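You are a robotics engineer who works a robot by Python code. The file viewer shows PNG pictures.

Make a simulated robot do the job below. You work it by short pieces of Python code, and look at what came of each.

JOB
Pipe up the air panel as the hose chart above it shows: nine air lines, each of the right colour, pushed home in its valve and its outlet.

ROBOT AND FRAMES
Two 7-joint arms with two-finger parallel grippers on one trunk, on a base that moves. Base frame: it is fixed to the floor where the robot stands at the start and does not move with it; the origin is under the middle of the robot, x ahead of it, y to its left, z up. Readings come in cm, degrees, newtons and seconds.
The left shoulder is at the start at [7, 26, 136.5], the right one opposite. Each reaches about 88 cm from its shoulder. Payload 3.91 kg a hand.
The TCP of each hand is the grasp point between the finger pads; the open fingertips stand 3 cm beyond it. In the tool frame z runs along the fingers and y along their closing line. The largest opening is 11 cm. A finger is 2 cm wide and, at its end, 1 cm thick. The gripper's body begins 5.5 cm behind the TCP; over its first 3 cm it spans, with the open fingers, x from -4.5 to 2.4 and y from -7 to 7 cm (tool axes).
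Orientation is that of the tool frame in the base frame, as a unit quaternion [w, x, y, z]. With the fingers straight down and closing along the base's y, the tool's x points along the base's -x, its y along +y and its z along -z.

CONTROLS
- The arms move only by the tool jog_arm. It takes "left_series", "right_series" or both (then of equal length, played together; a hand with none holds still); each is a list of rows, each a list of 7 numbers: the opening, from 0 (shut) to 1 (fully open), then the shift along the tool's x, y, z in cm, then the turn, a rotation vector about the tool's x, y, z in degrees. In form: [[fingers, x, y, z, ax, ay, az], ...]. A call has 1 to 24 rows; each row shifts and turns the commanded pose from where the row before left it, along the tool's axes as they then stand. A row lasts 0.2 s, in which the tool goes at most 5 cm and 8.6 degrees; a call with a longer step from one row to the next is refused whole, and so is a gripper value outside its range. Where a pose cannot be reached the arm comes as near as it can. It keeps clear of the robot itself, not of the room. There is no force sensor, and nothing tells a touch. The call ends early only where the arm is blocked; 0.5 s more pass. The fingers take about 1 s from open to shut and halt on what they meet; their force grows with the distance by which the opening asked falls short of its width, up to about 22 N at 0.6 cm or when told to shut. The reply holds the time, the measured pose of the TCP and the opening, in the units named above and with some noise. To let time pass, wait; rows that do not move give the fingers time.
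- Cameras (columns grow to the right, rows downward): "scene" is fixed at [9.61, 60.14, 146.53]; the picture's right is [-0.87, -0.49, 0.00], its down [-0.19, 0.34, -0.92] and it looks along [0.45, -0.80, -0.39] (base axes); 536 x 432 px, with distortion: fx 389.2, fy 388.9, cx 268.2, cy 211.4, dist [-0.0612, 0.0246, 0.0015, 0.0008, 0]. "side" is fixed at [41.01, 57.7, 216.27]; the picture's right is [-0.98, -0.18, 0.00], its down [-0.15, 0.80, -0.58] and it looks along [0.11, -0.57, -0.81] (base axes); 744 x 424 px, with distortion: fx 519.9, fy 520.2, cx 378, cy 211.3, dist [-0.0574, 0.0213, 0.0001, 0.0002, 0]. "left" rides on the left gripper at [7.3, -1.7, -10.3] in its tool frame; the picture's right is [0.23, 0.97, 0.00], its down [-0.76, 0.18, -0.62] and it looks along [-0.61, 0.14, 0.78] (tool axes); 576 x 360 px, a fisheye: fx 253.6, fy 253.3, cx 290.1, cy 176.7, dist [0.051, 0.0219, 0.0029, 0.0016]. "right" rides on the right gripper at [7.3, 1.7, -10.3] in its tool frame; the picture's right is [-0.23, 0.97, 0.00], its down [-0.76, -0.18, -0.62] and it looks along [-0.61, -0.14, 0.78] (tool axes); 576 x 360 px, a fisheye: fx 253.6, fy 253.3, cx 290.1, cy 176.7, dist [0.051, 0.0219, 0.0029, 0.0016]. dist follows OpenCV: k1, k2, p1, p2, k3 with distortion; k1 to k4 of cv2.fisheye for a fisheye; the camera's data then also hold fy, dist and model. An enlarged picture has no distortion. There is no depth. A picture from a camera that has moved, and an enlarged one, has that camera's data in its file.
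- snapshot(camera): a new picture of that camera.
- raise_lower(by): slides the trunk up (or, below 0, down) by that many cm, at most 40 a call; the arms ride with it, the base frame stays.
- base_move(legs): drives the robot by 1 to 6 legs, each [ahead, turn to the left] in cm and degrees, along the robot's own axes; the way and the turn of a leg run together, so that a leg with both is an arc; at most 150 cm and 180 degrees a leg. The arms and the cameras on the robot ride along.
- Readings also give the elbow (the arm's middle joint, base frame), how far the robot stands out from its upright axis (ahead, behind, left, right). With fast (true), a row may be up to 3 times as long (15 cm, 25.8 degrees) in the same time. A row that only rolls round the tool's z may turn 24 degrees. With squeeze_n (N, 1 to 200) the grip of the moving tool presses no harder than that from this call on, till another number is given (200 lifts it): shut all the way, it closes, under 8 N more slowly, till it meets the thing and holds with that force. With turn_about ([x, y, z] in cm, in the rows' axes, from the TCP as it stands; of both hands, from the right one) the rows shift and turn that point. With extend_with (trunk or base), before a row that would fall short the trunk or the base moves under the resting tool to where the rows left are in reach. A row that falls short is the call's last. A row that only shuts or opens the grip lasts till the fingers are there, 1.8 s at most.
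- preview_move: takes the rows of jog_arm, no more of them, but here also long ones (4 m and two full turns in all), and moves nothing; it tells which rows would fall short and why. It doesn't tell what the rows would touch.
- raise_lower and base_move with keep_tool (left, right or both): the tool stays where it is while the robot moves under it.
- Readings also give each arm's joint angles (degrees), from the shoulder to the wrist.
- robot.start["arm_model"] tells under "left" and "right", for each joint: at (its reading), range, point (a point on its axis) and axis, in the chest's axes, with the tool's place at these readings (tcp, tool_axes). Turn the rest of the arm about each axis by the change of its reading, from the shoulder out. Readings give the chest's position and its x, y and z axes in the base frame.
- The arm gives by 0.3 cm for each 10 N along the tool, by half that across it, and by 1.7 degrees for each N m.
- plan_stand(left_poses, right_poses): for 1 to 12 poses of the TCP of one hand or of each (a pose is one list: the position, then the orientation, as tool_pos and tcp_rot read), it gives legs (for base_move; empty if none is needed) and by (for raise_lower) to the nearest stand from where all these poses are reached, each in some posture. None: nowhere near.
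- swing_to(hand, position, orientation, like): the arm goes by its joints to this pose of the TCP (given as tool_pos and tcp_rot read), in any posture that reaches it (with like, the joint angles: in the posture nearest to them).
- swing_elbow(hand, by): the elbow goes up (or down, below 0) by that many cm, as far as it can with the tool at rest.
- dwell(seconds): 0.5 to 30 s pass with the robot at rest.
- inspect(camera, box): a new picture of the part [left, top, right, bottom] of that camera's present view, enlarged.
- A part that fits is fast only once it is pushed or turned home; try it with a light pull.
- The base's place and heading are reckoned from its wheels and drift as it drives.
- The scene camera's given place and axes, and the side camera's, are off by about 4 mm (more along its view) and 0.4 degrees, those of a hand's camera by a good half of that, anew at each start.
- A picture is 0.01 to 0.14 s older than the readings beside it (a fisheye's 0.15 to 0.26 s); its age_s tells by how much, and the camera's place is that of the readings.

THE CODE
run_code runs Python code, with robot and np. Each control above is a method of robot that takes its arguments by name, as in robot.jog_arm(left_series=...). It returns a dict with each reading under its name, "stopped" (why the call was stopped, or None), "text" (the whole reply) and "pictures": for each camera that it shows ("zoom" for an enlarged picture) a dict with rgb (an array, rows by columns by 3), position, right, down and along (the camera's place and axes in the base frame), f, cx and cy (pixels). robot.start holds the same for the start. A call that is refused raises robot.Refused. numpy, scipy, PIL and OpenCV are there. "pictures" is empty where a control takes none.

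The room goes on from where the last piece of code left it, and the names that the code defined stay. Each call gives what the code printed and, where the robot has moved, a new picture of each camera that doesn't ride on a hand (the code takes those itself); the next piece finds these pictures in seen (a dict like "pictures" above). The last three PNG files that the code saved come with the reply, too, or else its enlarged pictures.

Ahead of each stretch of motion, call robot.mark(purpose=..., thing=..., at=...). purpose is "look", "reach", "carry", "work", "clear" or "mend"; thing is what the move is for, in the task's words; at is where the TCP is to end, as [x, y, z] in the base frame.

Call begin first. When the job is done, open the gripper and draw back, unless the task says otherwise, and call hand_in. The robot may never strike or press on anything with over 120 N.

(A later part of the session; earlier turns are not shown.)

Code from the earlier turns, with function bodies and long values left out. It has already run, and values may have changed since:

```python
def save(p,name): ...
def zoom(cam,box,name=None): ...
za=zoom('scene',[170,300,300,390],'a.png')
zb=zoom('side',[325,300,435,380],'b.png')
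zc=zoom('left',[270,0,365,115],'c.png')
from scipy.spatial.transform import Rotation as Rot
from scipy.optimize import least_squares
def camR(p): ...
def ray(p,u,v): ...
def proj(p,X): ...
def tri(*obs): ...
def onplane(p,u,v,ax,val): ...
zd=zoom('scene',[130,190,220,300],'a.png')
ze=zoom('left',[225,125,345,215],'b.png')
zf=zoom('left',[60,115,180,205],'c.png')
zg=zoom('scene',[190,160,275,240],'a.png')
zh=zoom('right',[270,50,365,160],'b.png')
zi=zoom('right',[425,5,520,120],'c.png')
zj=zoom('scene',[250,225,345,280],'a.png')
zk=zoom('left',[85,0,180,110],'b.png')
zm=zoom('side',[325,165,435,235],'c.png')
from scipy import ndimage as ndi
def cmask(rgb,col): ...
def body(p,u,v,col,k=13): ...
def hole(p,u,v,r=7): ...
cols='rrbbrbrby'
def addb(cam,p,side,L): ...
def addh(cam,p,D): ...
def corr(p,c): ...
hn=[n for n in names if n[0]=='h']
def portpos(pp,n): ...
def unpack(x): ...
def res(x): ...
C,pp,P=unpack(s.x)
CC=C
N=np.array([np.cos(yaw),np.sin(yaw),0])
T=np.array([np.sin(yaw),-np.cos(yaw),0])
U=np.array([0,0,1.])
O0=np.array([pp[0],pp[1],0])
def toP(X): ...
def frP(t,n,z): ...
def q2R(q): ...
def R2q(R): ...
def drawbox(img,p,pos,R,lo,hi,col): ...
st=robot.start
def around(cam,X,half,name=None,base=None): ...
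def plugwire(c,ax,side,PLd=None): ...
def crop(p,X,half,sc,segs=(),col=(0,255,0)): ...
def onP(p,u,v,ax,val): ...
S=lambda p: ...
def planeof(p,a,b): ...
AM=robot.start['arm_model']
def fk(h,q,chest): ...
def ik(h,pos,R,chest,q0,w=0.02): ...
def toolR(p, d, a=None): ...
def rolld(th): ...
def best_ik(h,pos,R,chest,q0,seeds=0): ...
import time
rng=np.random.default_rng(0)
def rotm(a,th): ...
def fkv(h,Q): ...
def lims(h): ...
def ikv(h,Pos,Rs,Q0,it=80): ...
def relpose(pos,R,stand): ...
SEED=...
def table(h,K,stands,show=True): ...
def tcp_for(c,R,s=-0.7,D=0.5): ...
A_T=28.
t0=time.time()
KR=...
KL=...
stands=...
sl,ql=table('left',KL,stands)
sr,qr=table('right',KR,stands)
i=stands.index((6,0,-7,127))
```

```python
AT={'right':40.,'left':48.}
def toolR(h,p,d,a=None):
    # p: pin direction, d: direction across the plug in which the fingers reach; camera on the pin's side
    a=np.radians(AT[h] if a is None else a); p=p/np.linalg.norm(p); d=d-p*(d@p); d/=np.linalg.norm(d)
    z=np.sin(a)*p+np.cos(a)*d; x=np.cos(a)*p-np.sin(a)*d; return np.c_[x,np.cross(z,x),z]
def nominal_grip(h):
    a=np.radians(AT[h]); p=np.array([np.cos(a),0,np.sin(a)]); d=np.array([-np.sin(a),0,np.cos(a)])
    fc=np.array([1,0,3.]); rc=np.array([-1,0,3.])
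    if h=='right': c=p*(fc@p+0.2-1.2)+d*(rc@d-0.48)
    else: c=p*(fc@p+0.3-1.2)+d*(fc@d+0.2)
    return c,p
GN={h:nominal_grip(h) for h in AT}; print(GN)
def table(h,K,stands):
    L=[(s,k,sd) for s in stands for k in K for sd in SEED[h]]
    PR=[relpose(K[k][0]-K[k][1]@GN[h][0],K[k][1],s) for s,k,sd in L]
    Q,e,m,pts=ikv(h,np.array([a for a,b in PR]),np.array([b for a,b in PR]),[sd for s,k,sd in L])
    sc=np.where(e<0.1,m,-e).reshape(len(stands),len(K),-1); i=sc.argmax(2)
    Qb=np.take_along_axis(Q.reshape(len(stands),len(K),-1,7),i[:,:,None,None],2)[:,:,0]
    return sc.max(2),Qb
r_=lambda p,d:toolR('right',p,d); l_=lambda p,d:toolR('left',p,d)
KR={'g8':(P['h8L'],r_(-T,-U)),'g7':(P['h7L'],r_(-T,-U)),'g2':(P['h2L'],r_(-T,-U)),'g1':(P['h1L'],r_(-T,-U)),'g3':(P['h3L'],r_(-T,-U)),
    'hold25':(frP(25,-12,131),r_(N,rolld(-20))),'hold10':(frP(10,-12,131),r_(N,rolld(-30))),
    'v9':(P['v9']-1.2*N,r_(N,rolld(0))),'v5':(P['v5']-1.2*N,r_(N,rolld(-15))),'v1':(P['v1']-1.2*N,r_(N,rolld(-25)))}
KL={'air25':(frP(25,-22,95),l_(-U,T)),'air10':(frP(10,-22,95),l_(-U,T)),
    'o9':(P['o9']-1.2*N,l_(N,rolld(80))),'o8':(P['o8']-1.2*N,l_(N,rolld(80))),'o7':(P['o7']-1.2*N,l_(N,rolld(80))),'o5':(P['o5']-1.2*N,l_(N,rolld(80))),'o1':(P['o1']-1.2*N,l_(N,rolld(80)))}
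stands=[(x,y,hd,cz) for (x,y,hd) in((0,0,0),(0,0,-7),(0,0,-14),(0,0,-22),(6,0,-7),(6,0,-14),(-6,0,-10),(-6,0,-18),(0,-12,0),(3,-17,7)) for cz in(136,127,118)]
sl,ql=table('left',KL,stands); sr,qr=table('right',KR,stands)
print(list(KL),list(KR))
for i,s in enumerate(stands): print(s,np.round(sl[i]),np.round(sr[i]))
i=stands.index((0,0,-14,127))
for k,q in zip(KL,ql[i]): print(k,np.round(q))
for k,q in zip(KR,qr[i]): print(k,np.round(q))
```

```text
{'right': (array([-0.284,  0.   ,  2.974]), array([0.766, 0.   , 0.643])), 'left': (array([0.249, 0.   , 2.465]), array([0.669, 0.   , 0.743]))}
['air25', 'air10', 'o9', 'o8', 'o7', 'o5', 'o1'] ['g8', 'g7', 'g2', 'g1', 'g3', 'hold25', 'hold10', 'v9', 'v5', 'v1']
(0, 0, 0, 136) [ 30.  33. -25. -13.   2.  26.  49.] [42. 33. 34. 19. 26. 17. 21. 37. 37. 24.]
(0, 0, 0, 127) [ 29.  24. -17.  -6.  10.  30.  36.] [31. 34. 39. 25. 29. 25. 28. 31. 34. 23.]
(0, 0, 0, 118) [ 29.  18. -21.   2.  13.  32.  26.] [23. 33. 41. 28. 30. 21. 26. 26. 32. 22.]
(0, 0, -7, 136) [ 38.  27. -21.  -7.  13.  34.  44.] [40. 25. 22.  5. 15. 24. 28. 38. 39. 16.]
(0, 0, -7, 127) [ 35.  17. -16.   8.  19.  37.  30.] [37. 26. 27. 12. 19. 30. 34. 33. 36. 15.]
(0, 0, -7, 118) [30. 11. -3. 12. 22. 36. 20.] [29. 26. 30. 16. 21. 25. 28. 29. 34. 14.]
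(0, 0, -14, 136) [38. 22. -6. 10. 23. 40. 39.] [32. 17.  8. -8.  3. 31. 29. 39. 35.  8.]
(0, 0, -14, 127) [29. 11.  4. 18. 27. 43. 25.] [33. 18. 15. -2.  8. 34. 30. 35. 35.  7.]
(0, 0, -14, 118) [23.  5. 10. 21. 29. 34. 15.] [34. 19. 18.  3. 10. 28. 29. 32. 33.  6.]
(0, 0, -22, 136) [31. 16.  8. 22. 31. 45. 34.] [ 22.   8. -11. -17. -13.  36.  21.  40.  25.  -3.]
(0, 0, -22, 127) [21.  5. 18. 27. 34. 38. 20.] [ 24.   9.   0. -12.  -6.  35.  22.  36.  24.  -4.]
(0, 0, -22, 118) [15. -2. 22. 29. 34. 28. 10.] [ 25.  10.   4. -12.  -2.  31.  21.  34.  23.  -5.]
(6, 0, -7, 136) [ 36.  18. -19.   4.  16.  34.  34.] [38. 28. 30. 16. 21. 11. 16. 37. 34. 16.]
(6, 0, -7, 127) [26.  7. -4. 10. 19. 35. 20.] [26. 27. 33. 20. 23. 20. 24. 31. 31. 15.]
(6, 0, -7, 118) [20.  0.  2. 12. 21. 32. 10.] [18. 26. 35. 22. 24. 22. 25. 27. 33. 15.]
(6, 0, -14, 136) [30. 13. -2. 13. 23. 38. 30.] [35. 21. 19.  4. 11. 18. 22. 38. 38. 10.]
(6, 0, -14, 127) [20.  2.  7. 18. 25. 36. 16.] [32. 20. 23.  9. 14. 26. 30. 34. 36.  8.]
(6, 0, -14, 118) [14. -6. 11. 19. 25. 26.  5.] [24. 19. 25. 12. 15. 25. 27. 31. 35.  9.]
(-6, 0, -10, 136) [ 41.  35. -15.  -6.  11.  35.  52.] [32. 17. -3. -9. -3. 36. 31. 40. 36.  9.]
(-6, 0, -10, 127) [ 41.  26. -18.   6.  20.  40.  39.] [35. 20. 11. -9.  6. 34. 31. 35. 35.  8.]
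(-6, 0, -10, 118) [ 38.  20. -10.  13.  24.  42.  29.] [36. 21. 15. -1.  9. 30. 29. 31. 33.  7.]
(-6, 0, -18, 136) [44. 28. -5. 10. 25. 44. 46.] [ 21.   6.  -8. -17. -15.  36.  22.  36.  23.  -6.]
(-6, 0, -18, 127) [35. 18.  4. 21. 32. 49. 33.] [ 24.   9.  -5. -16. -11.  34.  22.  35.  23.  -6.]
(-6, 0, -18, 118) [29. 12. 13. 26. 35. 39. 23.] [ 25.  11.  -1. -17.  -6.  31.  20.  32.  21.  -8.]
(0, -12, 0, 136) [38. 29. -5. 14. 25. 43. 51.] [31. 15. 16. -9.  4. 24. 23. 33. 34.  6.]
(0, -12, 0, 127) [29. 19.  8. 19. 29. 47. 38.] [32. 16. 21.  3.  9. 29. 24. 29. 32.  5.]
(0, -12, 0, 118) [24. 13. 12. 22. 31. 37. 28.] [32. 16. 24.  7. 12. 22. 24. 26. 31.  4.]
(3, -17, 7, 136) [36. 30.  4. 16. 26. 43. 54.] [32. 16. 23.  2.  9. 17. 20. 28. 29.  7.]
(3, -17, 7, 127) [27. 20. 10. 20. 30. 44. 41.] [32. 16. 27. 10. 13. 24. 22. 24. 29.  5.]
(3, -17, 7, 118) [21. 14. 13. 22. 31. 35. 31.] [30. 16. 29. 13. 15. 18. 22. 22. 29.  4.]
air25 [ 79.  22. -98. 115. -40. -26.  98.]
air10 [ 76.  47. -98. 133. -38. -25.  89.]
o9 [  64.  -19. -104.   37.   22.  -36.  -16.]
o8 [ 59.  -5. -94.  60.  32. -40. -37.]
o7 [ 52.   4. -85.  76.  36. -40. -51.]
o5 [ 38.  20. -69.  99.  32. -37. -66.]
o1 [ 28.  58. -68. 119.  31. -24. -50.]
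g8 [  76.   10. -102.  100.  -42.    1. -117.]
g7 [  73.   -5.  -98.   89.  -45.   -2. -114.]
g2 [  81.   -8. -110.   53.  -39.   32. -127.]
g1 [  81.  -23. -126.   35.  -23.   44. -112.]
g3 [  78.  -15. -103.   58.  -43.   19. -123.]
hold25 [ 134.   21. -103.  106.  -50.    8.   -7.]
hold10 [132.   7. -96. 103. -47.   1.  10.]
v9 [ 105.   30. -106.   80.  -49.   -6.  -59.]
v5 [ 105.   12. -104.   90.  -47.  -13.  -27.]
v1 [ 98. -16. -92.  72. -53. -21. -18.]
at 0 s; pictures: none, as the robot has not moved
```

```python
KR={'g8':(P['h8L'],r_(-T,-U)),'g0':(frP(6.2,-6.2,89),r_(-T,-U)),'g2':(P['h2L'],r_(-T,-U)),'g1':(P['h1L']-0.5*N,r_(-T,-U)),
    'hA':(frP(15,-24,131),r_(-T,-U)),'hB':(frP(10,-12,131),r_(-T,-U)),
    'v9':(P['v9']-1.2*N,r_(N,rolld(10))),'v6':(P['v6']-1.2*N,r_(N,rolld(0)))}
KL={'aA':(frP(24,-24,95),l_(-U,T)),'aB':(frP(19,-12,95),l_(-U,T)),
    'o9':(P['o9']-1.2*N,l_(N,rolld(85))),'o8':(P['o8']-1.2*N,l_(N,rolld(85))),'o6':(P['o6']-1.2*N,l_(N,rolld(85)))}
stands=[(x,-x*np.tan(np.radians(-hd/2)),hd,cz) for x in(3,6,9,12) for hd in(-11,-14,-17) for cz in(126,120,114)]
sl,ql=table('left',KL,stands); sr,qr=table('right',KR,stands)
print(list(KL),list(KR))
for i,s in enumerate(stands): print(np.round(s,1),np.round(sl[i]),np.round(sr[i]),round(min(sl[i].min(),sr[i].min())))
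```

```text
['aA', 'aB', 'o9', 'o8', 'o6'] ['g8', 'g0', 'g2', 'g1', 'hA', 'hB', 'v9', 'v6']
[  3.   -0.3 -11.  126. ] [21. 33.  2. 14. 32.] [34. 19. 24. 11. 35. 31. 30. 30.] 2
[  3.   -0.3 -11.  120. ] [17. 30.  6. 17. 32.] [29. 20. 26. 13. 32. 23. 28. 29.] 6
[  3.   -0.3 -11.  114. ] [15. 28.  8. 18. 32.] [25. 22. 27. 14. 24. 11. 26. 29.] 8
[  3.   -0.4 -14.  126. ] [19. 30.  7. 18. 34.] [34. 13. 20.  5. 38. 26. 31. 31.] 5
[  3.   -0.4 -14.  120. ] [15. 27. 10. 20. 34.] [32. 15. 21.  8. 31. 20. 29. 30.] 8
[  3.   -0.4 -14.  114. ] [12. 25. 12. 21. 32.] [28. 17. 22.  9. 23.  8. 27. 30.] 8
[  3.   -0.4 -17.  126. ] [16. 27. 12. 22. 36.] [31.  8. 15. -0. 38. 22. 31. 31.] 0
[  3.   -0.4 -17.  120. ] [12. 23. 15. 23. 36.] [31. 10. 16.  2. 30. 17. 30. 31.] 2
[  3.   -0.4 -17.  114. ] [10. 22. 16. 24. 32.] [31. 12. 18.  4. 21.  6. 28. 30.] 4
[  6.   -0.6 -11.  126. ] [17. 27.  4. 15. 31.] [29. 22. 27. 14. 29. 33. 28. 29.] 4
[  6.   -0.6 -11.  120. ] [13. 24.  7. 17. 30.] [23. 23. 28. 16. 35. 28. 27. 29.] 7
[  6.   -0.6 -11.  114. ] [11. 22.  9. 17. 30.] [20. 24. 29. 16. 26. 17. 25. 28.] 9
[  6.   -0.7 -14.  126. ] [14. 24.  8. 18. 33.] [32. 17. 23.  9. 32. 29. 30. 30.] 8
[  6.   -0.7 -14.  120. ] [10. 21. 11. 20. 32.] [26. 19. 24. 11. 34. 26. 28. 30.] 10
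[  6.   -0.7 -14.  114. ] [ 8. 19. 13. 20. 30.] [23. 20. 25. 12. 25. 14. 27. 29.] 8
[  6.   -0.9 -17.  126. ] [11. 21. 12. 21. 34.] [31. 12. 18.  4. 35. 25. 31. 31.] 4
[  6.   -0.9 -17.  120. ] [ 7. 17. 15. 22. 33.] [29. 14. 19.  6. 33. 23. 29. 30.] 6
[  6.   -0.9 -17.  114. ] [ 5. 15. 16. 22. 30.] [26. 15. 20.  7. 24. 11. 28. 30.] 5
[  9.   -0.9 -11.  126. ] [13. 22.  5. 15. 29.] [24. 24. 29. 16. 24. 36. 27. 28.] 5
[  9.   -0.9 -11.  120. ] [ 8. 18.  7. 16. 28.] [18. 25. 30. 17. 32. 31. 26. 28.] 7
[  9.   -0.9 -11.  114. ] [ 6. 16.  9. 16. 25.] [14. 26. 31. 18. 28. 22. 24. 28.] 6
[  9.   -1.1 -14.  126. ] [10. 19.  9. 18. 31.] [27. 20. 25. 12. 27. 32. 28. 29.] 9
[  9.   -1.1 -14.  120. ] [ 5. 15. 11. 18. 29.] [21. 21. 26. 13. 35. 30. 27. 29.] 5
[  9.   -1.1 -14.  114. ] [ 3. 13. 12. 18. 26.] [17. 22. 27. 14. 27. 19. 26. 29.] 3
[  9.   -1.3 -17.  126. ] [ 7. 16. 13. 20. 32.] [29. 15. 20.  7. 29. 28. 30. 30.] 7
[  9.   -1.3 -17.  120. ] [ 3. 12. 14. 20. 30.] [24. 16. 22.  9. 35. 26. 28. 30.] 3
[  9.   -1.3 -17.  114. ] [ 0.  9. 15. 19. 25.] [20. 17. 22.  9. 27. 17. 27. 30.] 0
[ 12.   -1.2 -11.  126. ] [ 9. 16.  5. 14. 28.] [19. 26. 31. 18. 19. 37. 26. 23.] 5
[ 12.   -1.2 -11.  120. ] [ 4. 12.  7. 14. 25.] [13. 27. 31. 19. 27. 35. 25. 24.] 4
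[ 12.   -1.2 -11.  114. ] [ 2. 10.  8. 13. 21.] [ 9. 28. 32. 19. 30. 25. 23. 27.] 2
[ 12.   -1.5 -14.  126. ] [ 6. 13.  9. 16. 29.] [22. 22. 27. 14. 22. 34. 27. 26.] 6
[ 12.   -1.5 -14.  120. ] [ 1.  9. 10. 16. 26.] [16. 23. 27. 15. 30. 32. 26. 27.] 1
[ 12.   -1.5 -14.  114. ] [-1.  7. 10. 14. 21.] [12. 23. 28. 15. 29. 24. 25. 28.] -1
[ 12.   -1.8 -17.  126. ] [ 3. 11. 12. 18. 30.] [24. 17. 22.  9. 24. 30. 29. 29.] 3
[ 12.   -1.8 -17.  120. ] [-1.  6. 13. 17. 26.] [19. 18. 23. 10. 32. 28. 27. 30.] -1
[ 12.   -1.8 -17.  114. ] [-4.  4. 13. 15. 21.] [15. 19. 24. 11. 29. 22. 26. 29.] -4
at 0 s; pictures: none, as the robot has not moved
```

```python
def pose7(h,c,R): return [float(x) for x in (c-R@GN[h][0])]+R2q(R)
r=robot.plan_stand(left_poses=[pose7('left',*KL[k]) for k in KL],right_poses=[pose7('right',*KR[k]) for k in KR]); print(r['text'] if isinstance(r,dict) else r)
```

```text
legs: None
by: None
at 0 s; pictures: scene, side
```

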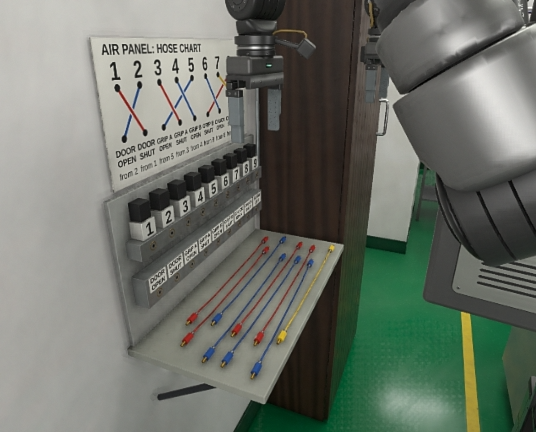

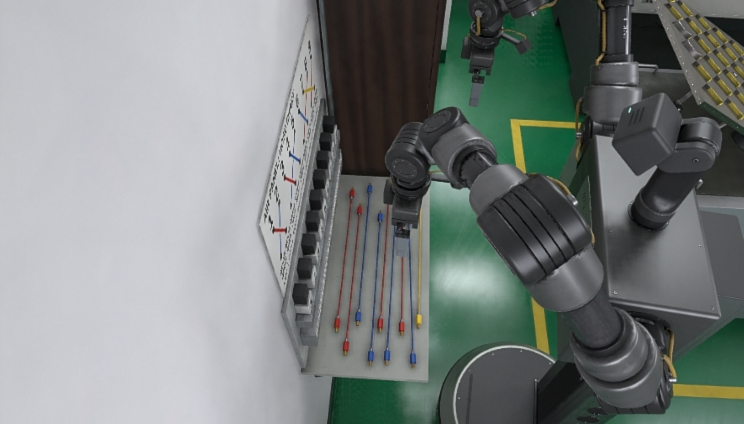

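```python
def ps(**k):
    r=robot.plan_stand(**k); return r['text'].replace('\n',' ')
for k in KL: print('L',k,ps(left_poses=[pose7('left',*KL[k])]))
for k in KR: print('R',k,ps(right_poses=[pose7('right',*KR[k])]))
print('all L',ps(left_poses=[pose7('left',*KL[k]) for k in KL]))
print('all R',ps(right_poses=[pose7('right',*KR[k]) for k in KR]))
```

```text
L aA legs: [] by: 0.0
L aB legs: [] by: 0.0
L o9 legs: [[0.0, -45.0], [21.21, 0.0], [0.0, 45.0]] by: -10.0
L o8 legs: [[0.0, -45.0], [10.61, 0.0], [0.0, 45.0]] by: -20.0
L o6 legs: [] by: -20.0
R g8 legs: [] by: 0.0
R g0 legs: [[7.5, 0.0]] by: -10.0
R g2 legs: [[7.5, 0.0]] by: 0.0
R g1 legs: [[7.5, 0.0]] by: -10.0
R hA legs: [] by: 0.0
R hB legs: [] by: 0.0
R v9 legs: [] by: 0.0
R v6 legs: [] by: 0.0
all L legs: [[0.0, -63.4], [16.77, 0.0], [0.0, 63.4]] by: -20.0
all R legs: [[0.0, 45.0], [10.61, 0.0], [0.0, -45.0]] by: 0.0
at 0 s; pictures: scene, side
```

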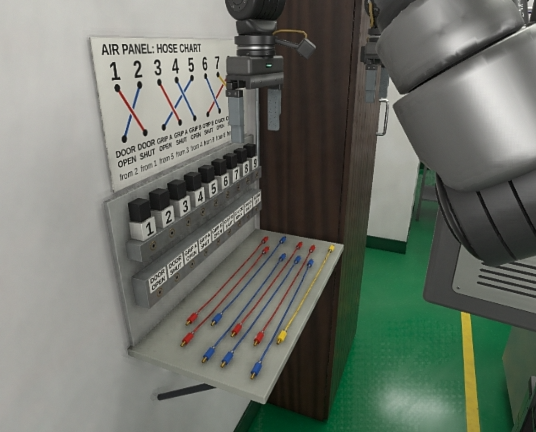

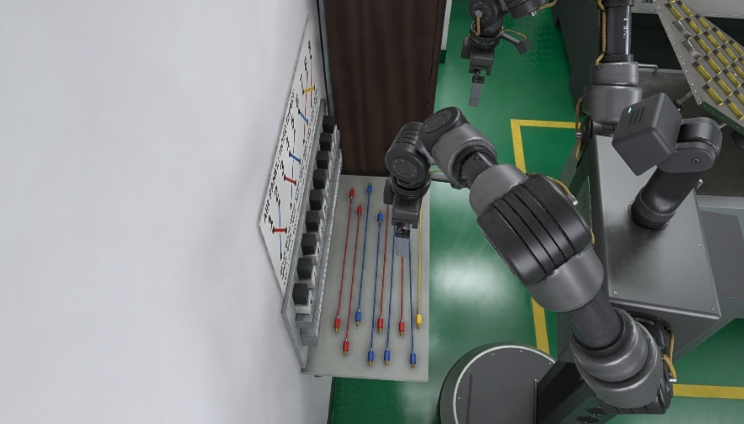

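```python
def vpose(h,c,R,s):
    p,Rr=relpose(c-R@GN[h][0],R,s); return [float(x) for x in p+[0,0,136.4]]+R2q(Rr)
for s in((5,-0.6,-14,121),(8,-1,-14,121),(7,-1,-17,121),(8,-1,-14,116)):
    print(s)
    for k in('aA','o9','o8'): print('  L',k,ps(left_poses=[vpose('left',*KL[k],s)]))
    for k in('g8','g0','g1'): print('  R',k,ps(right_poses=[vpose('right',*KR[k],s)]))
```

```text
(5, -0.6, -14, 121)
  L aA legs: [] by: 0.0
  L o9 legs: [[0.0, -45.0], [10.61, 0.0], [0.0, 45.0]] by: 0.0
  L o8 legs: [] by: -10.0
  R g8 legs: [] by: 0.0
  R g0 legs: [[7.5, 0.0]] by: 0.0
  R g1 legs: [[0.0, 15.0]] by: 0.0
(8, -1, -14, 121)
  L aA legs: [] by: 0.0
  L o9 legs: [[7.5, 0.0]] by: 0.0
  L o8 legs: [] by: 0.0
  R g8 legs: [] by: 0.0
  R g0 legs: [[0.0, -90.0], [-7.5, 0.0], [0.0, 90.0]] by: 0.0
  R g1 legs: [[7.5, 0.0]] by: 0.0
(7, -1, -17, 121)
  L aA legs: [] by: 0.0
  L o9 legs: [[0.0, -90.0], [7.5, 0.0], [0.0, 90.0]] by: 0.0
  L o8 legs: [] by: 0.0
  R g8 legs: [] by: 0.0
  R g0 legs: [[7.5, 0.0]] by: 0.0
  R g1 legs: [[0.0, 15.0]] by: 0.0
(8, -1, -14, 116)
  L aA legs: [] by: 0.0
  L o9 legs: [[0.0, -90.0], [7.5, 0.0], [0.0, 90.0]] by: 0.0
  L o8 legs: [] by: 0.0
  R g8 legs: [] by: 0.0
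  R g0 legs: [[0.0, -90.0], [-7.5, 0.0], [0.0, 90.0]] by: 0.0
  R g1 legs: [[0.0, 15.0]] by: 0.0
at 0 s; pictures: scene, side
```

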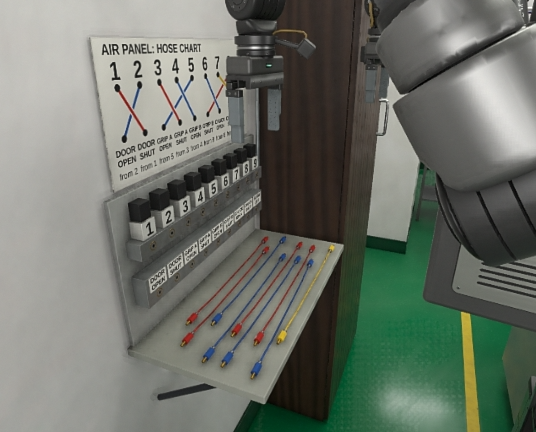

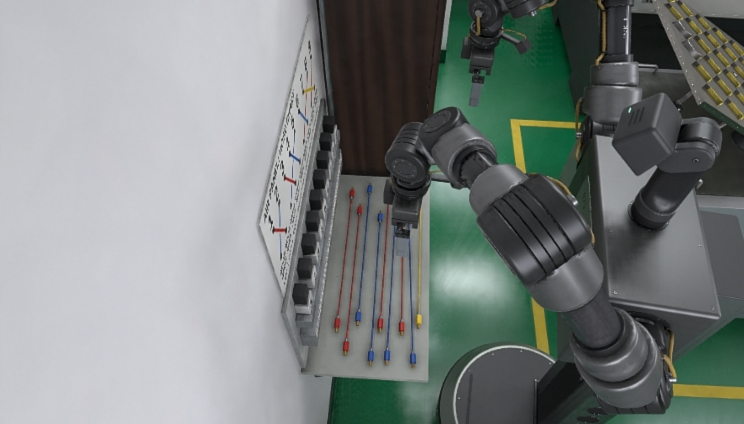

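```python
KL['aC']=(frP(26,-14,95),l_(-U,T))
for s in((12,-1.5,-13,121),(14,-1.6,-13,121),(13,-1.6,-15,121),(13,-1.6,-15,125)):
    print(s)
    for k in('aC','aB','o9','o8'): print('  L',k,ps(left_poses=[vpose('left',*KL[k],s)]))
    for k in('g8','g0','g1'): print('  R',k,ps(right_poses=[vpose('right',*KR[k],s)]))
```

```text
(12, -1.5, -13, 121)
  L aC legs: [] by: 0.0
  L aB legs: [] by: 0.0
  L o9 legs: [] by: -10.0
  L o8 legs: [] by: 0.0
  R g8 legs: [] by: 0.0
  R g0 legs: [] by: 0.0
  R g1 legs: [[7.5, 0.0]] by: 0.0
(14, -1.6, -13, 121)
  L aC legs: [] by: 0.0
  L aB legs: [] by: 0.0
  L o9 legs: [] by: -10.0
  L o8 legs: [] by: 0.0
  R g8 legs: [] by: 0.0
  R g0 legs: [] by: 0.0
  R g1 legs: [] by: 0.0
(13, -1.6, -15, 121)
  L aC legs: [] by: 0.0
  L aB legs: [] by: 0.0
  L o9 legs: [] by: -10.0
  L o8 legs: [] by: 0.0
  R g8 legs: [] by: 0.0
  R g0 legs: [] by: 0.0
  R g1 legs: [[7.5, 0.0]] by: 0.0
(13, -1.6, -15, 125)
  L aC legs: [] by: 0.0
  L aB legs: [] by: 0.0
  L o9 legs: [] by: -10.0
  L o8 legs: [] by: 0.0
  R g8 legs: [] by: 0.0
  R g0 legs: [] by: 0.0
  R g1 legs: [] by: 0.0
at 0 s; pictures: scene, side
```

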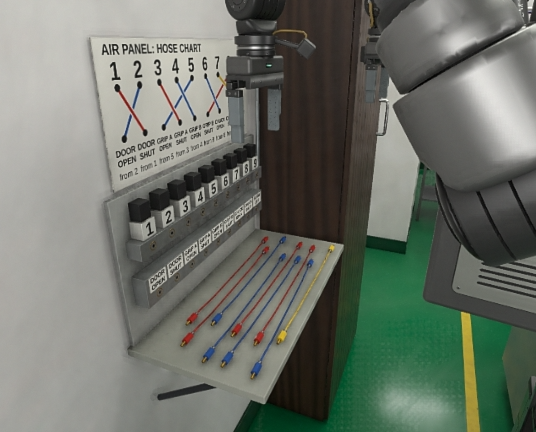

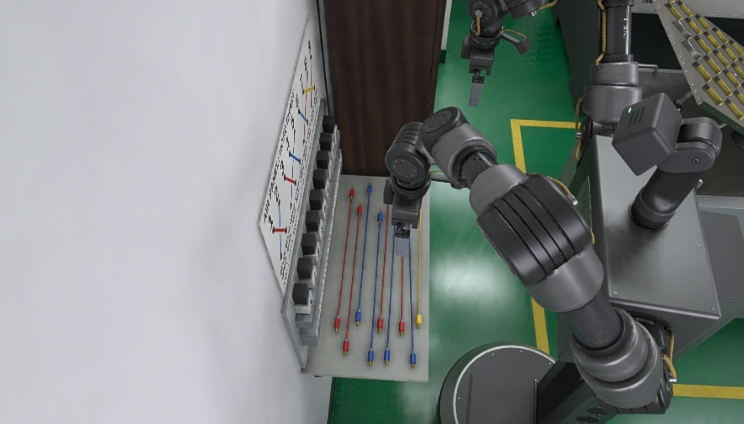

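```python
from scipy.interpolate import PchipInterpolator, CubicSpline
from scipy.spatial.transform import Slerp, RotationSpline
HS=('left','right')
cur=dict(st); DEL=np.zeros(3); LOG=[]
def Dm(D=None):
    D=DEL if D is None else D
    R=Rot.from_euler('z',D[2],degrees=True).as_matrix(); c=np.array([55.,-12,0]); return R,c-R@c+[D[0],D[1],0]
def r2w(p,R,D=None): A,b=Dm(D); return A@np.array(p)+b,A@R
def w2r(p,R): A,b=Dm(); return A.T@(np.array(p)-b),A.T@R
def meas_rep(h): return np.array(cur[h+'_tool_pos'],float),q2R(cur[h+'_tcp_rot'])
def meas(h): return r2w(*meas_rep(h))
CMD={h:meas_rep(h) for h in HS}; GRIP={'left':1.0,'right':1.0}
def upd(r):
    for k,v in r.items():
        if k not in('pictures','text','stopped'): cur[k]=v
def rows_from(h,poses,grips):
    p,R=CMD[h]; rows=[]
    for (pw,Rw),g in zip(poses,grips):
        p2,R2=w2r(pw,Rw); rows.append([float(np.clip(g,0,1))]+[float(x) for x in R.T@(p2-p)]+[float(x) for x in np.degrees(Rot.from_matrix(R.T@R2).as_rotvec())]); p,R=p2,R2
    return rows
def chest():
    return r2w(np.array(cur['chest position']),np.array(cur['chest axes']).T)
BOX={'shelf':([-7,-27,86.8],[56.3,4,88.35]),'lowrail':([-3.8,0,97.5],[53.3,4,104.2]),'uprail':([-3.8,0,108.4],[53.3,4,112]),'valves':([-2.2,0.4,112],[52,4,120.3]),
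     'wall':([-150,3.5,0],[150,30,300]),'cab':([60.7,-26.5,0],[121,10,260])}
def boxdist(X):
    Pp=toP(X); out={}
    for k,(lo,hi) in BOX.items():
        d=np.maximum(np.array(lo)-Pp,Pp-np.array(hi)); out[k]=np.where((d>0).any(1),np.linalg.norm(np.maximum(d,0),axis=1),d.max(1))
    return out
def handpts(h,w):
    pts=[]
    def bx(lo,hi,n=(2,5,3)):
        for x in np.linspace(lo[0],hi[0],n[0]):
            for y in np.linspace(lo[1],hi[1],n[1]):
                for z in np.linspace(lo[2],hi[2],n[2]): pts.append([x,y,z,0])
    bx([-2.4,-5.6,-11],[2.4,5.6,-5.5],(3,5,5)); bx([-4.5,-2.2,-11],[-2.4,2.2,-7],(2,2,2))
    for s in(-1,1): bx([-1,s*w/2,0],[1,s*(w/2+1),3],(2,2,2)); bx([-1.3,s*w/2,-5.5],[1.3,s*(w/2+1.5),0],(2,2,2))
    sy=1 if h=='right' else -1
    pts+= [[8.0,sy*1.85,-11.3,2.2],[5,sy*1.2,-12.8,1],[0,0,-13,3.8],[0,0,-19,5.8]]
    return np.array(pts,float)
def armsph(pts):
    S=[]
    for a,b,r in((1,3,6.5),(3,4,5.5),(4,5,5.5)):
        for f in np.linspace(0,1,6 if a<4 else 2): S.append(np.r_[pts[a]*(1-f)+pts[b]*f,r])
    return np.array(S)
def simulate(h,poses,grips,q0=None,ch=None):
    cp,cR=ch or chest(); q=np.array(cur[h+'_joint angles'] if q0 is None else q0,float); out=[]
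    for (p,R),g in zip(poses,grips):
        Q,e,m,pts=ikv(h,(cR.T@(p-cp))[None],(cR.T@R)[None],q[None],it=24); q=Q[0]
        hp=handpts(h,max(g*11,1.3)); H=np.c_[hp[:,:3]@R.T+p,hp[:,3]]; A=armsph(pts[0]@cR.T+cp)
        out.append(dict(q=q,e=e[0],m=m[0],H=H,A=A,el=cR@pts[0][3]+cp))
    return out
def report(sims):
    for h,s in sims.items():
        best={}
        for i,o in enumerate(s):
            for part in 'HA':
                for k,d in boxdist(o[part][:,:3]).items():
                    v=(d-o[part][:,3]).min()
                    if v<best.get(part+k,(99,))[0]: best[part+k]=(round(v,2),i)
        print(h,'err %.2f'%max(o['e'] for o in s),'margin %.0f'%min(o['m'] for o in s),'q_end',np.round(s[-1]['q']),'el',np.round(s[-1]['el']),{k:(float(v[0]),v[1]) for k,v in best.items() if v[0]<6})
    if len(sims)==2:
        ds=[]
        for a,b in zip(sims['left'],sims['right']):
            A=np.vstack([a['H'],a['A']]);B=np.vstack([b['H'],b['A']])
            ds.append((np.linalg.norm(A[:,None,:3]-B[None,:,:3],axis=2)-A[:,None,3]-B[None,:,3]).min())
        print('arm-arm %.1f at %d'%(min(ds),int(np.argmin(ds))))
def status():
    for h in HS:
        p,R=meas_rep(h); pc,Rc=CMD[h]
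        print(h,'tcpP',toP(meas(h)[0]),'w',cur[h+'_width'],'off',np.array([(p-pc)@T,(p-pc)@N,(p-pc)[2]]),np.degrees(Rot.from_matrix(R@Rc.T).as_rotvec()).round(2),'q',np.round(cur[h+'_joint angles']),'el',np.round(cur[h+'_elbow']))
    print('t',cur['time'],'chest',cur['chest position'],cur['robot x, y, heading'])
def play(paths,preview=False,**kw):
    # paths: {hand:(poses,grips)}; split into calls of at most 24 rows
    n=len(next(iter(paths.values()))[0]); k=int(np.ceil(n/24)); cuts=np.linspace(0,n,k+1).round().astype(int)
    for a,b in zip(cuts[:-1],cuts[1:]):
        args={h+'_series':rows_from(h,ps_[a:b],g[a:b]) for h,(ps_,g) in paths.items()}
        r=robot.jog_arm(**args,**kw); upd(r)
        for h,(ps_,g) in paths.items(): CMD[h]=w2r(*ps_[b-1]); GRIP[h]=g[b-1]
        if r['stopped']:
            print('STOPPED',r['stopped'],r['text']); return r
    return r
def preview(paths):
    n=len(next(iter(paths.values()))[0]); idx=np.unique(np.linspace(0,n-1,min(n,24)).round().astype(int))
    args={h+'_series':rows_from(h,[ps_[i] for i in idx],[g[i] for i in idx]) for h,(ps_,g) in paths.items()}
    t=robot.preview_move(**args)['text']; print('preview:',t); return 'every row is in reach' in t
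SA=(7,-1.2,-20,122)
def plugpose(h,c,R,G=None): return c-R@(G if G is not None else GN[h][0]),R
tR=plugpose('right',P['h8L']+14*U+4*T,r_(-T,-U))
tL=plugpose('left',frP(-10,-13,95),l_(-U,T))
QT={}
for h,tg,sd in(('right',tR,[76,10,-102,100,-42,1,-117.]),('left',tL,[76,47,-98,125,-38,-25,89.])):
    pr,Rr=relpose(*tg,SA); Q,e,m,pts=ikv(h,pr[None],Rr[None],[sd]); QT[h]=Q[0]; print(h,Q[0].round(),e,m,pts[0][3],pr)
```

```text
right [102.  11. -97. 121. -40.  10. -91.] [0.001] [23.025] [ 43.962 -30.391   7.405] [ 33.214   8.248 -16.538]
left [ 39. 101. -63. 139. -30.   7.  64.] [0.007] [5.11] [ 5.358 63.743  4.197] [ 31.809  36.216 -25.001]
at 0 s; pictures: none, as the robot has not moved
```

```python
def airR(tilt=0,yaw_=0):
    R=l_(-U,T); return Rot.from_rotvec(U*np.radians(yaw_)).as_matrix()@Rot.from_rotvec(N*np.radians(tilt)).as_matrix()@R
print(toP(O0+airR(-20)[:,2]))
for s in(SA,(7,-1.2,-10,122),(7,-1.2,-10,130)):
  for c,tl in(((-11,-12,93),0),((-11,-12,93),-20),((-11,-12,95),-35),((0,-12,95),-20),((12,-12,95),0),((28,-15,95),0)):
    tg=plugpose('left',frP(*c),airR(tl)); pr,Rr=relpose(*tg,s); Q,e,m,pts=ikv('left',pr[None],Rr[None],[[60,47,-88,125,-38,-25,89.]]); print(s,c,tl,Q[0].round(),e,m,pts[0][3])
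```

```text
[ 0.883 -0.    -0.469]
(7, -1.2, -20, 122) (-11, -12, 93) 0 [ 43.  99. -70. 135. -30.   8.  59.] [0.005] [8.983] [ 5.511 63.853  3.13 ]
(7, -1.2, -20, 122) (-11, -12, 93) -20 [ 32. 100. -81. 126.   1.  26.  49.] [0.002] [17.856] [ 5.432 63.819  3.483]
(7, -1.2, -20, 122) (-11, -12, 95) -35 [ 20.  98. -81. 121.  22.  39.  51.] [0.001] [23.343] [ 6.727 63.951  2.118]
(7, -1.2, -20, 122) (0, -12, 95) -20 [ 41.  88. -75. 135. -10.   6.  59.] [0.005] [9.239] [10.613 63.726 -2.896]
(7, -1.2, -20, 122) (12, -12, 95) 0 [  88.   56. -101.  137.  -39.  -19.   95.] [0.006] [7.307] [30.395 55.892 -1.556]
(7, -1.2, -20, 122) (28, -15, 95) 0 [  89.   27. -100.  123.  -42.  -26.  111.] [0.002] [21.047] [42.013 40.645 -1.106]
(7, -1.2, -10, 122) (-11, -12, 93) 0 [ 73.  82. -87. 130. -43.   8.  63.] [0.003] [13.948] [15.068 63.063 -2.394]
(7, -1.2, -10, 122) (-11, -12, 93) -20 [ 44.  86. -74. 122. -19.  24.  51.] [0.001] [21.668] [11.479 63.586 -3.45 ]
(7, -1.2, -10, 122) (-11, -12, 95) -35 [ 35.  86. -75. 118.  -1.  37.  52.] [0.001] [26.426] [10.975 63.561 -4.253]
(7, -1.2, -10, 122) (0, -12, 95) -20 [ 53.  72. -75. 129. -24.   6.  62.] [0.003] [15.036] [19.019 61.14  -8.056]
(7, -1.2, -10, 122) (12, -12, 95) 0 [ 87.  43. -98. 128. -41. -14.  93.] [0.003] [16.221] [36.749 49.521 -2.084]
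(7, -1.2, -10, 122) (28, -15, 95) 0 [ 88.  16. -99. 113. -41. -20. 105.] [0.001] [30.855] [44.193 33.442 -1.512]
(7, -1.2, -10, 130) (-11, -12, 93) 0 [ 54.  78. -82. 122. -35.   4.  52.] [0.002] [21.513] [16.233 62.322 -6.31 ]
(7, -1.2, -10, 130) (-11, -12, 93) -20 [ 35.  79. -75. 113. -15.  25.  43.] [0.001] [30.927] [13.444 62.602 -7.957]
(7, -1.2, -10, 130) (-11, -12, 95) -35 [ 28.  78. -75. 107.   0.  40.  44.] [0.] [36.722] [12.876 62.362 -9.373]
(7, -1.2, -10, 130) (0, -12, 95) -20 [ 41.  67. -74. 120. -20.   7.  51.] [0.001] [23.94] [ 19.046  59.786 -12.55 ]
(7, -1.2, -10, 130) (12, -12, 95) 0 [ 71.  43. -94. 121. -38. -18.  79.] [0.001] [22.848] [35.279 49.362 -9.854]
(7, -1.2, -10, 130) (28, -15, 95) 0 [ 74.  17. -97. 107. -39. -24.  91.] [0.] [36.942] [ 42.68   33.872 -10.299]
at 0 s; pictures: none, as the robot has not moved
```

```python
def ease(n,ramp=3):
    v=np.minimum(1,np.minimum(np.arange(n)+0.6,n-np.arange(n)-0.4)/ramp); s=np.cumsum(v); return s/s[-1]
def zroll_path(p0,R0,p1,R1,wind,ss):
    ax=np.cross(R0[:,2],R1[:,2]); an=np.arctan2(np.linalg.norm(ax),R0[:,2]@R1[:,2]); ax/=np.linalg.norm(ax)+1e-12
    Rz=(Rot.from_rotvec(ax*an).as_matrix()@R0).T@R1; ph=np.arctan2(Rz[1,0],Rz[0,0])+2*np.pi*wind
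    return [(p0+(p1-p0)*s,Rot.from_rotvec(ax*an*s).as_matrix()@R0@Rot.from_rotvec([0,0,ph*s]).as_matrix()) for s in ss],np.degrees(ph)
tL=plugpose('left',frP(-10,-12,94),airR(-20))
ch0=np.array(cur['chest position']); paths={}
ss=ease(36)
for h,tg in(('left',tL),('right',tR)):
    pr,Rr=relpose(*tg,SA); p1=pr+ch0
    for wind in(-1,0,1):
        ps_,ph=zroll_path(*CMD[h],p1,Rr,wind,ss)
        if abs(ph)>330: continue
        g=list(1+(0.3-1)*ss); s=simulate(h,ps_,g); print(h,wind,ph,max(o['e'] for o in s),min(o['m'] for o in s),s[-1]['q'].round())
        if max(o['e'] for o in s)<0.2: paths[h]=(ps_,g)
report({h:simulate(h,*paths[h]) for h in paths})
for h in paths: rw=np.array(rows_from(h,*paths[h])); print(h,np.linalg.norm(rw[:,1:4],axis=1).max(),np.linalg.norm(rw[:,4:],axis=1).max())
preview(paths)
```

```text
left -1 -296.8303276466298 3.4341490945098356 0.0 [ 33. 100. -79. 128.  -0.  24.  51.]
left 0 63.16967235337016 72.88432482822421 0.0 [ -51.   65.   39.  129.  -43.   23. -172.]
right -1 -296.69695460019176 18.305830970931435 0.0 [-66. 147.  68. 127. -22.   8. -88.]
right 0 63.30304539980821 51.436086391384954 0.0 [-66. 147.  86. 125. -52.  15. 172.]
Traceback (most recent call last):
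  File "code27", line 20, in <module>
    preview(paths)
    ~~~~~~~^^^^^^^
  File "code25", line 85, in preview
    n=len(next(iter(paths.values()))[0]); idx=np.unique(np.linspace(0,n-1,min(n,24)).round().astype(int))
          ~~~~^^^^^^^^^^^^^^^^^^^^^^
StopIteration
at 0 s; pictures: none, as the robot has not moved
```

```python
def jointsim(h,q0,q1,n=20,w=11):
    cp,cR=chest(); Q=np.array(q0)+(np.array(q1)-q0)*np.linspace(0,1,n)[:,None]; p,R,pts,_=fkv(h,Q); out=[]
    for i in range(n):
        hp=handpts(h,w); pw=cR@p[i]+cp; Rw=cR@R[i]
        out.append(dict(q=Q[i],e=0,m=0,H=np.c_[hp[:,:3]@Rw.T+pw,hp[:,3]],A=armsph(pts[i]@cR.T+cp),el=cR@pts[i][3]+cp,p=pw,R=Rw))
    return out
TG={}
for h,tg,sd in(('left',tL,[40,90,-81,126,1,26,49.]),('right',tR,QT['right'])):
    pr,Rr=relpose(*tg,SA); Q,e,m,pts=ikv(h,pr[None],Rr[None],[sd]); QT[h]=Q[0]; TG[h]=(pr+ch0,Rr)
    s=jointsim(h,np.array(cur[h+'_joint angles']),Q[0]); report({h:s})
    for o in s[::2]: print(o['p'].round(),o['R'][:,2].round(2),o['el'].round())
```

```text
left err 0.00 margin 0 q_end [ 32. 101. -79. 128.  -0.  24.  51.] el [  5.  64. 140.] {}
[ 46.   1. 135.] [ 0. -0. -1.] [ 30.  22. 167.]
[ 45.   2. 131.] [-0.19 -0.23 -0.95] [ 35.  29. 162.]
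[ 45.   3. 127.] [-0.33 -0.45 -0.83] [ 39.  36. 155.]
[ 44.   5. 124.] [-0.39 -0.64 -0.66] [ 39.  43. 147.]
[ 44.   8. 121.] [-0.35 -0.8  -0.49] [ 37.  49. 140.]
[ 44.  12. 118.] [-0.25 -0.9  -0.35] [ 33.  54. 134.]
[ 43.  17. 115.] [-0.09 -0.96 -0.27] [ 26.  58. 131.]
[ 40.  23. 113.] [ 0.09 -0.96 -0.25] [ 19.  61. 130.]
[ 38.  29. 110.] [ 0.25 -0.92 -0.31] [ 12.  63. 132.]
[ 34.  35. 110.] [ 0.36 -0.84 -0.41] [  7.  64. 137.]
right err 0.00 margin 0 q_end [102.  11. -97. 121. -40.  10. -91.] el [ 44. -30. 144.] {'Hcab': (1.46, 9), 'Acab': (1.1, 15)}
[ 36. -39. 137.] [ 0. -0. -1.] [ 13. -51. 164.]
[ 35. -43. 135.] [ 0.12  0.21 -0.97] [  8. -57. 158.]
[ 36. -44. 131.] [ 0.21  0.42 -0.88] [  6. -61. 150.]
[ 38. -41. 127.] [ 0.26  0.61 -0.75] [  8. -64. 141.]
[ 41. -35. 124.] [ 0.23  0.76 -0.61] [ 13. -63. 134.]
[ 44. -26. 123.] [ 0.14  0.86 -0.49] [ 20. -61. 129.]
[ 45. -16. 123.] [ 0.01  0.9  -0.43] [ 28. -57. 128.]
[ 43.  -7. 124.] [-0.14  0.88 -0.45] [ 35. -50. 129.]
[ 39.   2. 124.] [-0.26  0.8  -0.54] [ 41. -43. 134.]
[ 35.   7. 122.] [-0.31  0.66 -0.68] [ 44. -35. 140.]
at 0 s; pictures: none, as the robot has not moved
```

```python
robot.mark(purpose='reach',thing='yellow air line',at=[float(x) for x in plugpose('right',P['h8L'],r_(-T,-U))[0]])
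r=robot.base_move(legs=[[4,-21]]); upd(r); print(r['text'])
CMD={h:meas_rep(h) for h in HS}
cp,cR=chest(); SA=(cp[0],cp[1],cur['robot x, y, heading'][2],122)
for h,tg in(('left',tL),('right',tR)):
    pr,Rr=relpose(*tg,SA); Q,e,m,pts=ikv(h,pr[None],Rr[None],[QT[h]]); QT[h]=Q[0]; TG[h]=(cR@pr+cp,cR@Rr)
    s=jointsim(h,np.array(cur[h+'_joint angles']),Q[0]); report({h:s})
```

```text
time: 1.8
left_tool_pos: [47.18, -15.46, 134.83]
left_tcp_rot: [0.0, 0.181, 0.983, 0.0]
left_width: 11.01
left_joint angles: [145.9, -1.7, -123.9, 98.4, -45.1, 50.3, -166.4]
left_elbow: [39.85, 9.52, 166.79]
right_tool_pos: [23.5, -49.63, 137.3]
right_tcp_rot: [0.001, 0.181, 0.983, 0.0]
right_width: 10.98
right_joint angles: [-6.7, 136.6, 29.7, 125.2, -70.9, 46.5, 149.2]
right_elbow: [-2.14, -53.08, 164.43]
trunk travel left (down, up): [-87.5, 6.5]
robot x, y, heading: [4.04, -0.98, -21.0]
stands out: [50.7, 28.4, 32.8, 58.9]
chest position: [4.01, -0.59, 136.36]
chest axes: [[0.9342, -0.3567, 0.0002], [0.3567, 0.9342, -0.0008], [0.0001, 0.0008, 1.0]]
left err 0.00 margin 0 q_end [ 31.  99. -75. 125.  -2.  25.  53.] el [ 33.  57. 139.] {'Hlowrail': (4.4, 14), 'Huprail': (-0.49, 13), 'Hvalves': (-1.0, 12), 'Hwall': (1.19, 10), 'Auprail': (4.1, 13), 'Avalves': (-0.67, 11), 'Awall': (1.2, 10)}
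right err 0.00 margin 0 q_end [102.  10. -98. 114. -40.  15. -95.] el [ 35. -44. 144.] {'Hcab': (2.58, 12), 'Acab': (3.82, 13)}
at 2 s; pictures: scene, side
```

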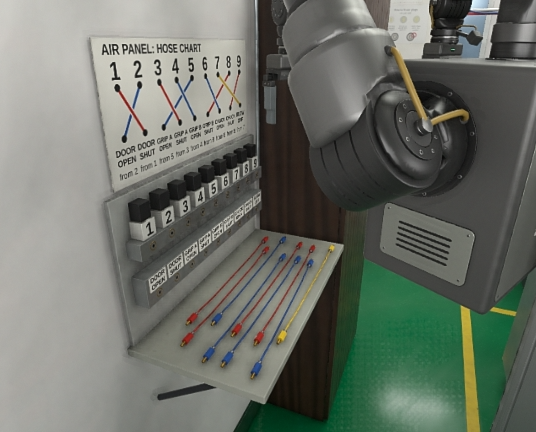

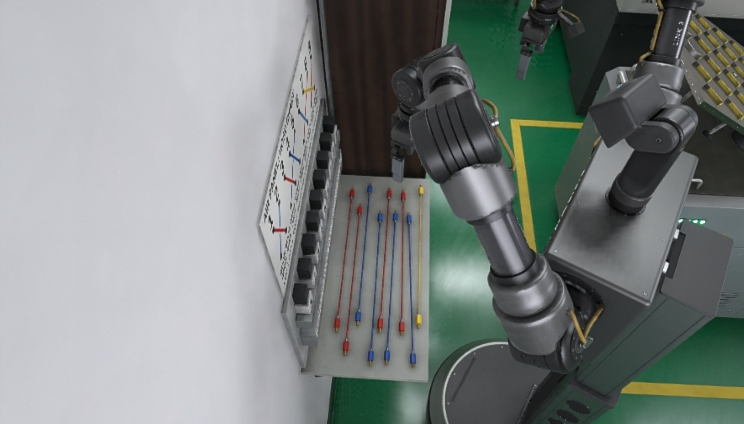

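```python
from scipy.spatial import ConvexHull
PL=dict(L=2.4,R=0.75,pin=1.3,rp=0.3,fer=0.8,rf=0.4)
STAND=1; DELS={0:np.zeros(3),1:np.zeros(3)}
def W(p,cam=None,C_=None,D=None):
    cam=cam or p['cam']; q=corr(p,(C_ or CC)[cam])
    if cam in HS:
        pos,Rt=r2w(q['position'],np.array([q['right'],q['down'],q['along']]).T,DELS[p.get('stand',0)] if D is None else D)
        q['position']=pos; q['right'],q['down'],q['along']=Rt.T
    return q
def tag(p,cam):
    p=dict(p); p['cam']=cam; p['stand']=STAND; p['time']=cur['time']
    if 'dist' not in p: p['cx']=p['cx']+0.0
    return p
_snap={}
def snap(cam):
    if cam in _snap and _snap[cam]['time']==cur['time']: return _snap[cam]
    r=robot.snapshot(camera=cam); _snap[cam]=tag(r['pictures'][cam],cam); return _snap[cam]
def look(cam,X,half):
    p0=snap(cam); pw=W(p0); H,Wd=p0['rgb'].shape[:2]
    if (np.array(X)-pw['position'])@pw['along']<=0: return None
    u,v=proj(pw,X)
    if not(2<u<Wd-2 and 2<v<H-2): return None
    box=[max(0,u-half),max(0,v-half),min(Wd,u+half),min(H,v+half)]
    return tag(robot.inspect(camera=cam,box=[int(round(b)) for b in box])['pictures']['zoom'],cam)
def chroma(rgb,col):
    a=rgb.astype(np.float32); r,g,b=a[...,0],a[...,1],a[...,2]
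    return {'r':r-(g+b)/2,'b':b-(r+g)/2,'y':(r+g)/2-b}[col]
def samp(img,uv): return ndi.map_coordinates(img,[uv[...,1],uv[...,0]],order=1,mode='nearest')
def frame(ax,side):
    ax=ax/np.linalg.norm(ax); s=side-ax*(side@ax); s/=np.linalg.norm(s); return np.c_[ax,s,np.cross(ax,s)]
def hexV(): return np.array([[e*PL['L']/2,PL['R']*np.cos(k*np.pi/3),PL['R']*np.sin(k*np.pi/3)] for e in(-1,1) for k in range(6)])
def cylV(a,b,r): return np.array([[x,r*np.cos(k*np.pi/6),r*np.sin(k*np.pi/6)] for x in(a,b) for k in range(12)])
def inhull(uv,pts,m):
    h=ConvexHull(pts); return (uv@h.equations[:,:2].T+h.equations[:,2]).max(1)<m
def bodyedges(pw,c,F,col,rng_cm,occ=()):
    V=hexV(); uv=proj(pw,V@F.T+c); h=ConvexHull(uv).vertices; ch=ndi.gaussian_filter(chroma(pw['rgb'],col),0.7)
    dist=(c-pw['position'])@pw['along']; px=pw['f']/dist; rp=max(2.5,rng_cm*px); L=[];M=[];Nn=[]; ctr=uv.mean(0); Hh,Ww=ch.shape
    ex=[proj(pw,cylV(PL['L']/2,PL['L']/2+PL['pin'],PL['rp'])@F.T+c),proj(pw,cylV(-PL['L']/2-PL['fer'],-PL['L']/2,PL['rf'])@F.T+c),proj(pw,cylV(-PL['L']/2-3,-PL['L']/2,0.2)@F.T+c)]+[proj(pw,o) for o in occ]
    for i,j in zip(h,np.roll(h,-1)):
        e=uv[j]-uv[i]; ln=np.linalg.norm(e)
        if ln<4: continue
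        nr=np.array([e[1],-e[0]])/ln; nr*=np.sign(nr@(uv[i]-ctr))
        for f in np.linspace(0.15,0.85,int(np.clip(ln/px/0.2,2,10))):
            l=V[i]*(1-f)+V[j]*f; q=proj(pw,F@l+c)
            if not(rp<q[0]<Ww-rp and rp<q[1]<Hh-rp): continue
            if any(inhull(q[None],x,0.08*px)[0] for x in ex): continue
            s=np.arange(-rp-3,rp+3,0.25); pr=samp(ch,q+s[:,None]*nr)
            base=np.min(pr); top=pr.max()
            if top-base<14: continue
            idx=np.nonzero(pr>base+max(8,0.22*(top-base)))[0]
            brk=np.nonzero(np.diff(idx)>1)[0]; k=idx[brk[0]] if len(brk) else idx[-1]
            if k>=len(s)-6 or idx[0]>len(s)//2: continue
            g=-np.gradient(pr); a,b=max(0,k-12),min(len(s),k+8); gg=np.clip(g[a:b]-0.3*g[a:b].max(),0,None)
            if gg.sum()<=0: continue
            L.append(l); M.append(q+nr*(gg@s[a:b]/gg.sum())); Nn.append(nr)
    return np.array(L),np.array(M),np.array(Nn)
def plugcentre(pw,c,F,col):
    q=dict(pw); n=0
    for rg in(0.5,0.25,0.12):
        L,M,Nn=bodyedges(q,c,F,col,rg)
        if len(L)<12: return None
        d=((M-proj(q,L@F.T+c))*Nn).sum(1); s=least_squares(lambda x:Nn@x[:2]+x[2]-d,[0,0,0],loss='soft_l1',f_scale=0.5)
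        q['cx']+=s.x[0]; q['cy']+=s.x[1]
    if np.linalg.svd(Nn)[1][-1]<1.3: return None
    return proj(q,c),np.median(np.abs(s.fun)),s.x[2],len(L)
def portcentre(pw,X,rng_cm=0.6,occ=()):
    # dark disc centre; returns pixel, radius in cm, rms
    g=ndi.gaussian_filter(pw['rgb'].astype(np.float32).mean(2),0.6); Hh,Ww=g.shape
    uv=proj(pw,X)
    if not(8<uv[0]<Ww-8 and 8<uv[1]<Hh-8): return None
    an=np.linspace(0,2*np.pi,36,endpoint=False); E=np.cos(an)[:,None]*T+np.sin(an)[:,None]*U
    ins=np.vstack([proj(pw,X+r*E[::3]) for r in(0.12,0.28)]); outs=proj(pw,X+0.52*E[::2]); px=pw['f']/((X-pw['position'])@pw['along'])
    rr=rng_cm*px; st_=max(0.7,0.04*px); sh=np.stack(np.meshgrid(np.arange(-rr,rr,st_),np.arange(-rr,rr,st_)),-1).reshape(-1,2)
    vi=samp(g,ins[None]+sh[:,None]); vo=samp(g,outs[None]+sh[:,None]); sc=np.percentile(vo,25,axis=1)-np.percentile(vi,80,axis=1)
    if sc.max()<12: return None
    sh=sh[sc.argmax()]
    for it in range(2):
        rs=np.arange(0.15,0.56,0.01); pts=proj(pw,(X+rs[None,:,None]*E[:,None]).reshape(-1,3)).reshape(36,-1,2)+sh; pr=samp(g,pts)
        gr=np.gradient(pr,axis=1); gr=np.clip(gr-0.5*gr.max(1,keepdims=True),0,None); ok=gr.sum(1)>0; re=(gr@rs)[ok]/gr.sum(1)[ok]
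        A=np.c_[np.cos(an),np.sin(an),np.ones(36)][ok]; s=least_squares(lambda x:A@x-re,[0,0,0.37],loss='cauchy',f_scale=0.01)
        sh=sh+proj(pw,X+s.x[0]*T+s.x[1]*U)-uv
    return uv+sh,s.x[2],np.median(np.abs(s.fun))
PORTS=[a+str(i) for a in'vo' for i in range(1,10)]
PF={n:frame((P[n]-P[n[:2]+('R' if n[2]=='L' else 'L')]),N) for n in hn}
USED=set(); GONE=set()
OB=[]
def harvest(p,verbose=True,plugs=True):
    pw=W(p); got=[]; Hh,Ww=p['rgb'].shape[:2]
    for n in PORTS:
        if n in USED or (P[n]-pw['position'])@pw['along']<3: continue
        v=(pw['position']-P[n]); 
        if -(v@N)/np.linalg.norm(v)<0.2: continue
        r=portcentre(pw,P[n])
        if r and 0.33<r[1]<0.43 and r[2]<0.015: got.append((p,n,r[0])); 
        if r and verbose>1: print(n,r[0]-proj(pw,P[n]),r[1:])
    for n in hn if plugs else []:
        if n[:2] in GONE or (P[n]-pw['position'])@pw['along']<3: continue
        u,v=proj(pw,P[n])
        if not(25<u<Ww-25 and 25<v<Hh-25): continue
        r=plugcentre(pw,P[n],PF[n],cols[int(n[1])])
        if r and verbose>1: print(n,r[0]-proj(pw,P[n]),r[1:])
        if r and r[1]<0.6: got.append((p,n,r[0]))
    if verbose: print(p['cam'],[g[1] for g in got])
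    OB.extend(got)
for p,cam in((za,'scene'),(zd,'scene'),(zg,'scene'),(zj,'scene'),(zb,'side'),(zm,'side'),(zc,'left'),(ze,'left'),(zf,'left'),(zk,'left'),(zh,'right'),(zi,'right')):
    p['cam']=cam; p['stand']=0; p['time']=0.; harvest(p,verbose=2 if p in () else 1)
harvest(dict(ze),2); harvest(dict(zc),2); OB=[o for o in OB if any(o[0] is z for z in(za,zd,zg,zj,zb,zm,zc,ze,zf,zk,zh,zi))]
save(snap('left'),'a.png'); save(snap('right'),'b.png')
```

```text
scene ['h0L', 'h1L', 'h2L', 'h3L', 'h4L', 'h5L', 'h6L', 'h7L', 'h8L']
scene ['o1']
scene ['v3']
scene ['h0R', 'h1R', 'h2R', 'h3R', 'h4R', 'h5R', 'h6R', 'h7R', 'h8R']
side ['h0L', 'h1L', 'h2L', 'h3L', 'h4L', 'h5L', 'h6L', 'h7L', 'h8L']
side ['h0R', 'h1R', 'h2R', 'h3R']
left ['h0L', 'h1L', 'h2L', 'h3L', 'h4L', 'h5L', 'h6L', 'h7L', 'h8L']
left ['v1', 'v2', 'v3', 'o1', 'o2', 'o3', 'o4']
left ['h0R', 'h1R']
left ['h0R', 'h1R', 'h2R', 'h3R', 'h4R', 'h5R', 'h6R', 'h7R', 'h8R']
right ['h0R', 'h1R', 'h2R', 'h3R', 'h4R', 'h5R', 'h6R', 'h7R', 'h8R']
right ['h0L', 'h1L', 'h2L', 'h3L', 'h4L', 'h5L', 'h6L', 'h7L', 'h8L']
v1 [0.032 0.245] (np.float64(0.3400019316633519), np.float64(0.0044328999466348995))
v2 [0.063 0.285] (np.float64(0.3427299825160943), np.float64(0.003690223700091755))
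v3 [0.121 0.263] (np.float64(0.3426535932985471), np.float64(0.003794538923147267))
o1 [ 0.068 -0.199] (np.float64(0.3379397650486409), np.float64(0.0032989518639808812))
o2 [ 0.036 -0.305] (np.float64(0.3400835236463654), np.float64(0.0034632127536348978))
o3 [ 0.028 -0.27 ] (np.float64(0.34068734034679987), np.float64(0.0038487899232969303))
o4 [ 0.004 -0.362] (np.float64(0.33931346887524594), np.float64(0.0036555289206156583))
left ['v1', 'v2', 'v3', 'o1', 'o2', 'o3', 'o4']
h0L [-0.367 -0.458] (np.float64(0.08217324190514441), np.float64(-0.5363840428287774), 25)
h1L [-0.985 -0.605] (np.float64(0.0374667665873093), np.float64(-0.6780344015699754), 24)
h2L [ 1.039 -0.22 ] (np.float64(0.07750495615340047), np.float64(-0.9126614611194465), 23)
h3L [-0.358  0.105] (np.float64(0.051649913647074386), np.float64(-0.7015235631682986), 27)
h4L [-0.772  0.31 ] (np.float64(0.13406395412482897), np.float64(-0.4848686352153025), 27)
h5L [-0.767  0.604] (np.float64(0.09634472050247689), np.float64(-0.2856176862462386), 27)
h6L [-1.151  0.698] (np.float64(0.06483420423686789), np.float64(-0.23353778341360748), 27)
h7L [-1.117  0.998] (np.float64(0.031961610962088965), np.float64(-0.32119340862689044), 26)
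h8L [-1.394  0.692] (np.float64(0.07888707352904487), np.float64(-0.2768340427625599), 26)
left ['h0L', 'h1L', 'h2L', 'h3L', 'h4L', 'h5L', 'h6L', 'h7L', 'h8L']
at 2 s; pictures: a.png, b.png
```

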